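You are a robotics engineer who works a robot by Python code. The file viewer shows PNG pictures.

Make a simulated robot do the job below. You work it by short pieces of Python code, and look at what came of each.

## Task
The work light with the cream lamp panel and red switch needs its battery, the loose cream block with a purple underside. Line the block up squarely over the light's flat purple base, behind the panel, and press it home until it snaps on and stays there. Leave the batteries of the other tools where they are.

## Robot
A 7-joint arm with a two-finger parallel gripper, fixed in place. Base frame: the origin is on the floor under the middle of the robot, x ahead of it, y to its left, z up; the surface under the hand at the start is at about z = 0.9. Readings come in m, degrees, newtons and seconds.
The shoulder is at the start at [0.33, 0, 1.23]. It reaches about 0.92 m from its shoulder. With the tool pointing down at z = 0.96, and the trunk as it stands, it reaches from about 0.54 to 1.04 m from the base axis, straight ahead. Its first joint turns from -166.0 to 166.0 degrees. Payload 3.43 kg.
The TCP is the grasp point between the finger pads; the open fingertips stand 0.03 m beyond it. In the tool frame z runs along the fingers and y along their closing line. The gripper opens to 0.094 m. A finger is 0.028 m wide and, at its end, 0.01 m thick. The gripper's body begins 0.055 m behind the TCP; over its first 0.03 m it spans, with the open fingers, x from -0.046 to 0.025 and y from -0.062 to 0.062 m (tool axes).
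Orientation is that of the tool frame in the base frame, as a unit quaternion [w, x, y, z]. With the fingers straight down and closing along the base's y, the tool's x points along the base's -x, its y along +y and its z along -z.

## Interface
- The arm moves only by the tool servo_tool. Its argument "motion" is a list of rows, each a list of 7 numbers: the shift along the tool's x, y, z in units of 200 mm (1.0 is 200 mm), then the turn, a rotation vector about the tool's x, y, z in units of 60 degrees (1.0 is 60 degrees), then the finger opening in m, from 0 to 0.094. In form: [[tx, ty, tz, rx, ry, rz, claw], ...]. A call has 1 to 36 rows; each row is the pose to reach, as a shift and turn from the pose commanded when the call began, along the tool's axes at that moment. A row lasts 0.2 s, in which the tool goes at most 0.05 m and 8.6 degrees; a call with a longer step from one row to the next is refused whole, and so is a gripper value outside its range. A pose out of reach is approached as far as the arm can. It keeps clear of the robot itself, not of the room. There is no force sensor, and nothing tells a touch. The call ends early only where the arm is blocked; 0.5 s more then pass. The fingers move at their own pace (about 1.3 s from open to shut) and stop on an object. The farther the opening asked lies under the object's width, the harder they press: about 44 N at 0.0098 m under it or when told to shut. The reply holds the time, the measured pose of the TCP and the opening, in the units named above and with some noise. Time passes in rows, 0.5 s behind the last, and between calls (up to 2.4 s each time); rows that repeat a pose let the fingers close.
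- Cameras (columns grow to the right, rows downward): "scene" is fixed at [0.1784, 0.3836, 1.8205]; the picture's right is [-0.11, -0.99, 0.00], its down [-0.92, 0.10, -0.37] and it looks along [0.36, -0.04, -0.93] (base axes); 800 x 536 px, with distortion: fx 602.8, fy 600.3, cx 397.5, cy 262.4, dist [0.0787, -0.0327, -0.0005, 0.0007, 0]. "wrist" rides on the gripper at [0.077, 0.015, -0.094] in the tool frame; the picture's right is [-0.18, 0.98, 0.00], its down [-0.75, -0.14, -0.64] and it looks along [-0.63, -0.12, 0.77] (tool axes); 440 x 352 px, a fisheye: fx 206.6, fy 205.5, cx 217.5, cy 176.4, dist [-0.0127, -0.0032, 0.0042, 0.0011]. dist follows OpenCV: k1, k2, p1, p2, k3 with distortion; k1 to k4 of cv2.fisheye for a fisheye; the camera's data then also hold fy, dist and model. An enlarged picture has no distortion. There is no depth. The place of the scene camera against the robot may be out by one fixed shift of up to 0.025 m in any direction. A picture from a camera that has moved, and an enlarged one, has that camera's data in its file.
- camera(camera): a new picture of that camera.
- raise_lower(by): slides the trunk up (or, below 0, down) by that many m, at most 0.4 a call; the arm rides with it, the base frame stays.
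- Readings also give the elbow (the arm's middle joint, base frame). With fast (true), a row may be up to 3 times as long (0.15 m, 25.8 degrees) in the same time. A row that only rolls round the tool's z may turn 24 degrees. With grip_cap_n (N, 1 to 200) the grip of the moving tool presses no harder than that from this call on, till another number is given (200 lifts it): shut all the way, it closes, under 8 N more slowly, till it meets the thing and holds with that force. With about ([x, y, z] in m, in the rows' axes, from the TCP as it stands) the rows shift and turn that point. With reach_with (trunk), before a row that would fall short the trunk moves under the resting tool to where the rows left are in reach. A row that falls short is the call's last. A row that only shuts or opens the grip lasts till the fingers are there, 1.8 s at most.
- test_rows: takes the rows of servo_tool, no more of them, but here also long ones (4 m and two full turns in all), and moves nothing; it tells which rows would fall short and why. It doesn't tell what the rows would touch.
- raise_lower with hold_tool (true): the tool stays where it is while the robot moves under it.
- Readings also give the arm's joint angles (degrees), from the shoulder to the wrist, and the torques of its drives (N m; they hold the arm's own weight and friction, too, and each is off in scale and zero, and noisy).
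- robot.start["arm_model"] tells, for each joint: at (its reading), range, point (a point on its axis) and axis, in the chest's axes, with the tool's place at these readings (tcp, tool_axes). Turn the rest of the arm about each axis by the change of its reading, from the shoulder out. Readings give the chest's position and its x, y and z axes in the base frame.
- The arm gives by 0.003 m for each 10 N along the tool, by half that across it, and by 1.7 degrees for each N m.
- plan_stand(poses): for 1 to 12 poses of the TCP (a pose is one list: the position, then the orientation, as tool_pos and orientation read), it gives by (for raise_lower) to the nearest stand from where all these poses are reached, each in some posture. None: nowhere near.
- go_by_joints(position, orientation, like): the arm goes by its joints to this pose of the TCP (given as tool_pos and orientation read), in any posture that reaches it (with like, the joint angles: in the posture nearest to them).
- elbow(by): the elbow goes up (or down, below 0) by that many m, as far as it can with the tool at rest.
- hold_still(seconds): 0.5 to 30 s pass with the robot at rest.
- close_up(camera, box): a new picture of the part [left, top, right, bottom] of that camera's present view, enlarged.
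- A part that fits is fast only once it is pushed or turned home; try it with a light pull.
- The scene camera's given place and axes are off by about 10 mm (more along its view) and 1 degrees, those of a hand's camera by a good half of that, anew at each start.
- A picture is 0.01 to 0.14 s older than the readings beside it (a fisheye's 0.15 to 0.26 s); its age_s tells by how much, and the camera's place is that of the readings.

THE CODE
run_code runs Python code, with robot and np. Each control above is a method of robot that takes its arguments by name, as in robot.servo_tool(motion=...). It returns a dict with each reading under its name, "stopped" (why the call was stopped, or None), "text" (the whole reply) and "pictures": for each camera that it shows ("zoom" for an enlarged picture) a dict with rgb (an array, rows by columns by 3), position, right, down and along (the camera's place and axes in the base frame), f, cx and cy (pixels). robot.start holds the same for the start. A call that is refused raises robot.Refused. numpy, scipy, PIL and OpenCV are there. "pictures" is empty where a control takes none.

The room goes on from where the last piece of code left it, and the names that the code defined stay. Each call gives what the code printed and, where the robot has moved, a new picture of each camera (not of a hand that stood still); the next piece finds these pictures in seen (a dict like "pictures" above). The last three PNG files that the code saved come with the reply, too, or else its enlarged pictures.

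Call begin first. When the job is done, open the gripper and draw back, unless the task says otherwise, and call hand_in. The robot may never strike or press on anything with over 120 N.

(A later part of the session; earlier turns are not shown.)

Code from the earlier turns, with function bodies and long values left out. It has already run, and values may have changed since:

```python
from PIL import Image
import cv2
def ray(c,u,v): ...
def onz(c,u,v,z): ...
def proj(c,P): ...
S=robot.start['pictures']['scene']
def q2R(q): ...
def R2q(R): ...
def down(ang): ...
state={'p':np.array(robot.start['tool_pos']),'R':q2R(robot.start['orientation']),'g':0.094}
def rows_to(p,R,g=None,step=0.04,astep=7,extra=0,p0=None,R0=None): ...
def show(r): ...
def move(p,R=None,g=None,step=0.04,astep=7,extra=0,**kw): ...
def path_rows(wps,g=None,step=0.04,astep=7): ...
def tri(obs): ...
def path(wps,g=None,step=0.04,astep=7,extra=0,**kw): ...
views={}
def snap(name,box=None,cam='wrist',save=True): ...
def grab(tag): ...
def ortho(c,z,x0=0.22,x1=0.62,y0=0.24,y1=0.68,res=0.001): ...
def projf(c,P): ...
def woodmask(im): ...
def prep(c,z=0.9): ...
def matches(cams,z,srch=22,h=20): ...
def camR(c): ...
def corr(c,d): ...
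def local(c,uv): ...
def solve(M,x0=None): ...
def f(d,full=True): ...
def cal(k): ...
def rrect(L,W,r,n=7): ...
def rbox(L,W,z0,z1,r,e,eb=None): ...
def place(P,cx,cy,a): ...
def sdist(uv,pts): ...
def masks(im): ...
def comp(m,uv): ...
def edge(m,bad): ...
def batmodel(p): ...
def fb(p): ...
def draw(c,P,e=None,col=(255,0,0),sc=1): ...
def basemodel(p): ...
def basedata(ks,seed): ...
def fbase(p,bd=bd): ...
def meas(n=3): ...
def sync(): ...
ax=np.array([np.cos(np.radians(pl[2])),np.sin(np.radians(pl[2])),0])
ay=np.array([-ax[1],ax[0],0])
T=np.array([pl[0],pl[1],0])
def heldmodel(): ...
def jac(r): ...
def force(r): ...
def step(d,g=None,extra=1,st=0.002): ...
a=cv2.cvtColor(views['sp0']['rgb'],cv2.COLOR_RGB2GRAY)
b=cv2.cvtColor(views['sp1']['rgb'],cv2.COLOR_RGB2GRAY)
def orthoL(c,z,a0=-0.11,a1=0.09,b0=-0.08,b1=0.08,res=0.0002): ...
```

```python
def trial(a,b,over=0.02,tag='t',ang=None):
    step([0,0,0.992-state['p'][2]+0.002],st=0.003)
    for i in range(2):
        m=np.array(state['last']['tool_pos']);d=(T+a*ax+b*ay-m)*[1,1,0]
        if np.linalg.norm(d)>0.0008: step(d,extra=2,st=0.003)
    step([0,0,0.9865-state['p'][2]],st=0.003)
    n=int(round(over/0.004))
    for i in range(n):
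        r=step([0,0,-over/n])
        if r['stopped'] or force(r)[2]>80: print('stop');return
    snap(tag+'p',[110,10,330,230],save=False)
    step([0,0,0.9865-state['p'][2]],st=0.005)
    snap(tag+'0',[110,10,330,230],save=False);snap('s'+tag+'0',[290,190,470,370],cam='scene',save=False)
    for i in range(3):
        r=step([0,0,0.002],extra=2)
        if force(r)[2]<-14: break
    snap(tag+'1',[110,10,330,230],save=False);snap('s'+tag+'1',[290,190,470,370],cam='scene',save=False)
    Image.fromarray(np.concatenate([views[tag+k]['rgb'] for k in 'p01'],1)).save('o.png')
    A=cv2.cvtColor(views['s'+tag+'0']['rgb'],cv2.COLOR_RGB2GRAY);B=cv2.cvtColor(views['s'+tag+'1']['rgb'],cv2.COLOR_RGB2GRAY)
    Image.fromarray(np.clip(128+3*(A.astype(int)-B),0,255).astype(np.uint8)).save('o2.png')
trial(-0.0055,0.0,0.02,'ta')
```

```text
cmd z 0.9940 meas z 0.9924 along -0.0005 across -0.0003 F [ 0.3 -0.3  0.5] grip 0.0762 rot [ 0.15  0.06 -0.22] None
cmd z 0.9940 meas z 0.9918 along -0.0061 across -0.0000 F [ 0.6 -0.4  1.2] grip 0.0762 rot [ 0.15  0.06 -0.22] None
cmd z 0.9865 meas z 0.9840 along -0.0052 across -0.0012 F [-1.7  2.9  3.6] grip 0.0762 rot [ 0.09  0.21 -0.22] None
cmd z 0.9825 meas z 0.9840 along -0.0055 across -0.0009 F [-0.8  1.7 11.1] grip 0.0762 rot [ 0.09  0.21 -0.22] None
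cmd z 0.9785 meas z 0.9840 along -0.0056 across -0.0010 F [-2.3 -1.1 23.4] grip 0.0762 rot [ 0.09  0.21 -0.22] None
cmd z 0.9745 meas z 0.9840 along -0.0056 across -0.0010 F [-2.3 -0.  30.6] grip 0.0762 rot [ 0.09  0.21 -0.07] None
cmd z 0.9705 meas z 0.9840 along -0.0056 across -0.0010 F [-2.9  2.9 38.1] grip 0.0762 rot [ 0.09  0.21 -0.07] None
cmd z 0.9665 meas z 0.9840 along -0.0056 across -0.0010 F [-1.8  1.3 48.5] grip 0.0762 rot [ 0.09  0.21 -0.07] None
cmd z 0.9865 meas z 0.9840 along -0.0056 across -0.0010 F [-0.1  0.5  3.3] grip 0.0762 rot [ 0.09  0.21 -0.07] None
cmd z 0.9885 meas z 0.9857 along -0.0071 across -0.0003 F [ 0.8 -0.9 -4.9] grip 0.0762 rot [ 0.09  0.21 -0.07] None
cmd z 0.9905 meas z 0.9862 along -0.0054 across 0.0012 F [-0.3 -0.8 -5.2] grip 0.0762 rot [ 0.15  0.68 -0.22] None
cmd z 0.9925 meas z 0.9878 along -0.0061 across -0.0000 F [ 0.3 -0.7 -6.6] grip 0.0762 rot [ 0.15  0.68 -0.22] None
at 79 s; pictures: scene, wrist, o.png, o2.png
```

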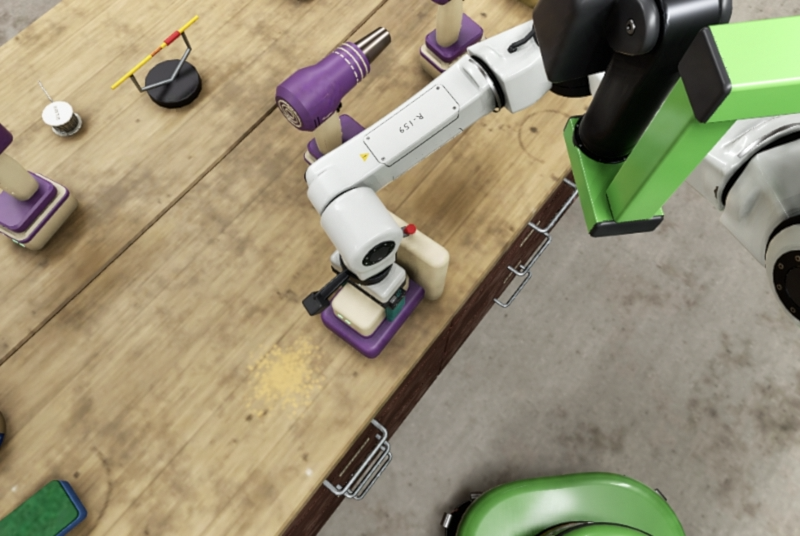

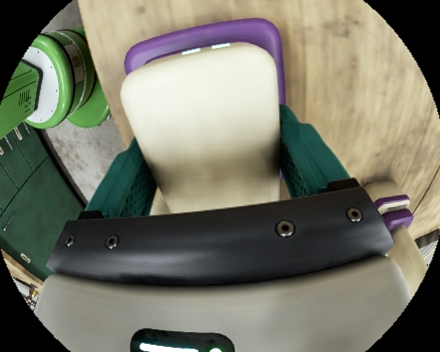

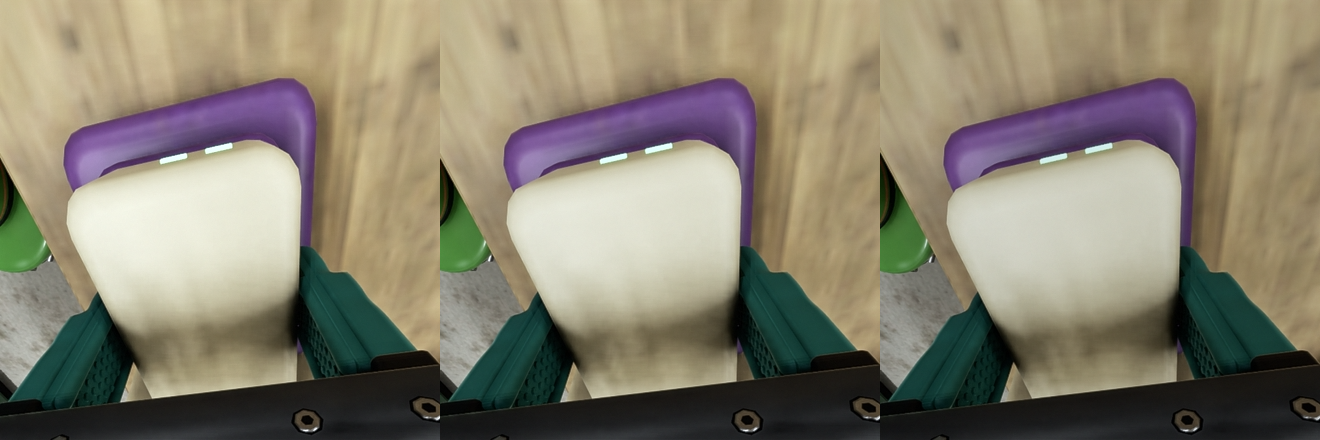

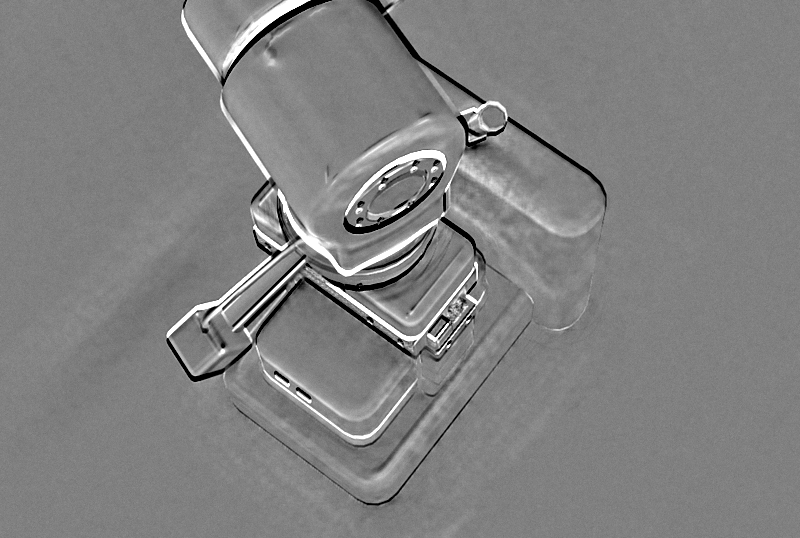

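```python
step([0,0,0.9865-state['p'][2]],st=0.002)
step([0,0,-0.018],st=0.004)
step([0,0,0.018],st=0.004)
step([0,0,0],g=0.094,extra=3)
snap('zr',[110,10,330,230],save=False)
r=path([(state['p']+[0,0,0.07],state['R'])],step=0.012)
r=path([(state['p']+0.05*ax+[0,0,0.07],state['R'])],step=0.03,extra=1)
grab('20')
```

```text
cmd z 0.9865 meas z 0.9847 along -0.0063 across 0.0009 F [-0.3  1.9  0.3] grip 0.0762 rot [ 0.09  0.21 -0.07] None
cmd z 0.9685 meas z 0.9847 along -0.0064 across 0.0010 F [-0.9 -2.3 44.6] grip 0.0762 rot [ 0.09  0.21 -0.07] None
cmd z 0.9865 meas z 0.9847 along -0.0063 across 0.0009 F [-0.6  1.3  3.4] grip 0.0762 rot [ 0.09  0.21 -0.07] None
cmd z 0.9865 meas z 0.9842 along -0.0055 across -0.0001 F [ 0.5 -0.3  4.9] grip 0.0937 rot [ 0.09  0.21 -0.07] None
{'stopped': None, 'clock': 85.5, 'tool_pos': [0.4966, 0.3952, 1.0523], 'orientation': [-0.002, 0.372, 0.928, 0.0], 'grip_width': 0.0937, 'joint angles': [-13.8, 80.7, -101.4, 102.8, -101.5, 80.9, -18.0], 'joint torques': [-0.48, 12.03, 12.62, 0.54, 1.25, 0.01, 0.06], 'elbow': [0.6741, 0.1235, 1.3164]}
{'stopped': None, 'clock': 86.5, 'tool_pos': [0.4612, 0.4301, 1.1232], 'orientation': [-0.002, 0.372, 0.928, -0.002], 'grip_width': 0.0937, 'joint angles': [-21.2, 85.8, -94.8, 101.2, -94.8, 85.9, -13.7], 'joint torques': [-0.67, 12.66, 12.76, -0.34, 1.29, 0.0, 0.14], 'elbow': [0.6608, 0.1689, 1.3543]}
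at 87 s; pictures: scene, wrist, z20.png
```

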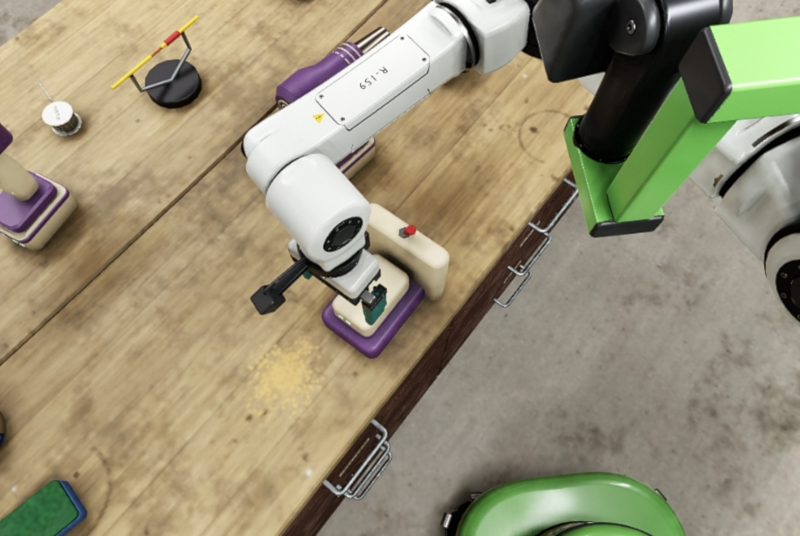

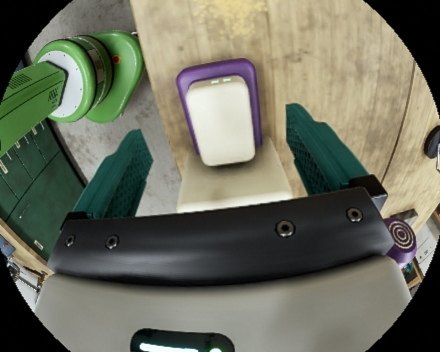

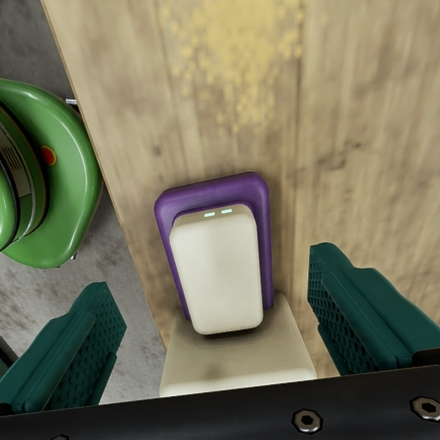

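```python
r=path([([0.36,0.58,1.17],state['R'])],step=0.03,extra=1)
robot.hold_still(seconds=2)
c=snap('sf',[300,190,470,370],cam='scene')
c=snap('sall',cam='scene',save=False)
Image.fromarray(cv2.addWeighted(S['rgb'],.5,c['rgb'],.5,0)).save('o.png')
```

```text
{'stopped': None, 'clock': 88.9, 'tool_pos': [0.3617, 0.5808, 1.1673], 'orientation': [-0.002, 0.372, 0.928, -0.002], 'grip_width': 0.0937, 'joint angles': [-49.4, 82.5, -80.3, 69.8, -100.2, 96.3, -18.4], 'joint torques': [-0.01, 15.44, 11.71, 0.04, 1.05, -0.15, 0.11], 'elbow': [0.5422, 0.3033, 1.3422]}
at 91 s; pictures: scene, wrist, sf.png, o.png
```

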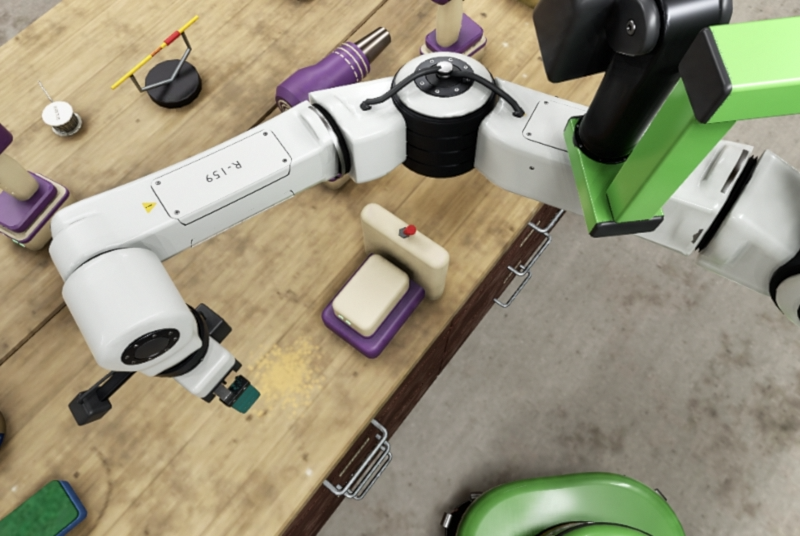

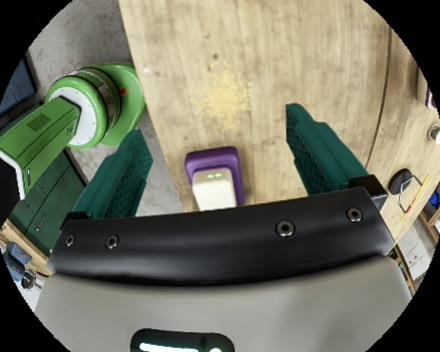

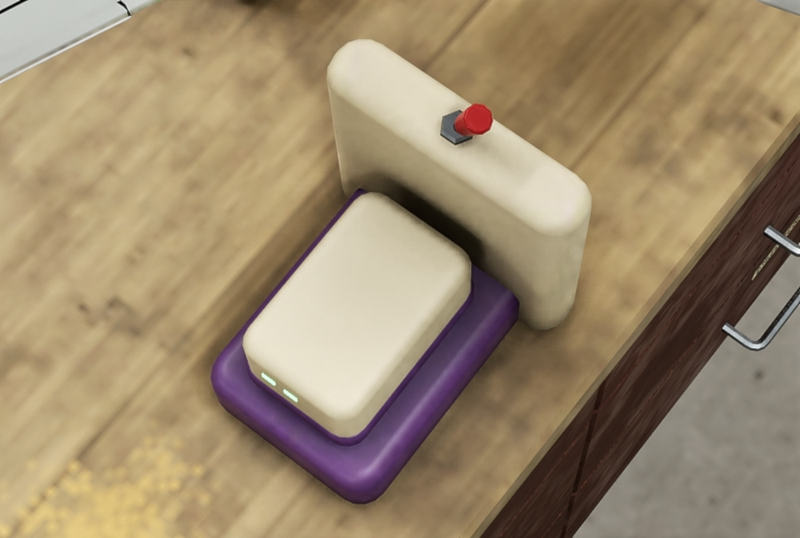

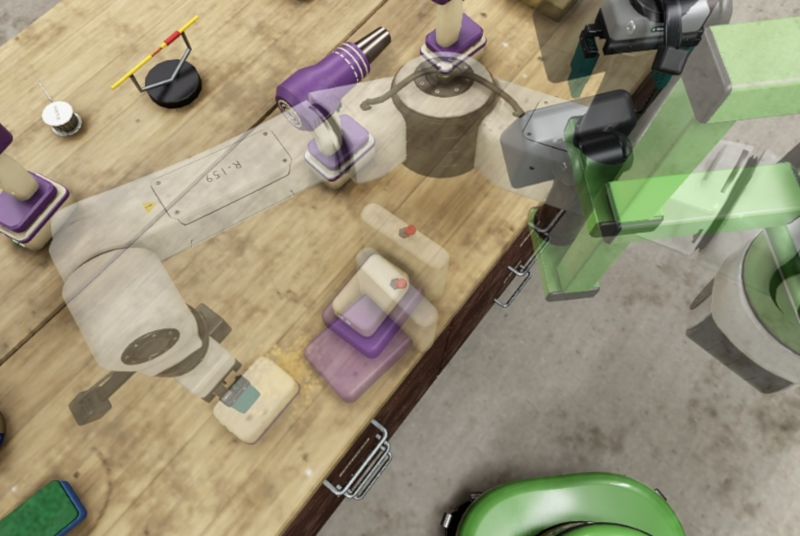

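Request:
hand_in()

```text
Handed in.
```

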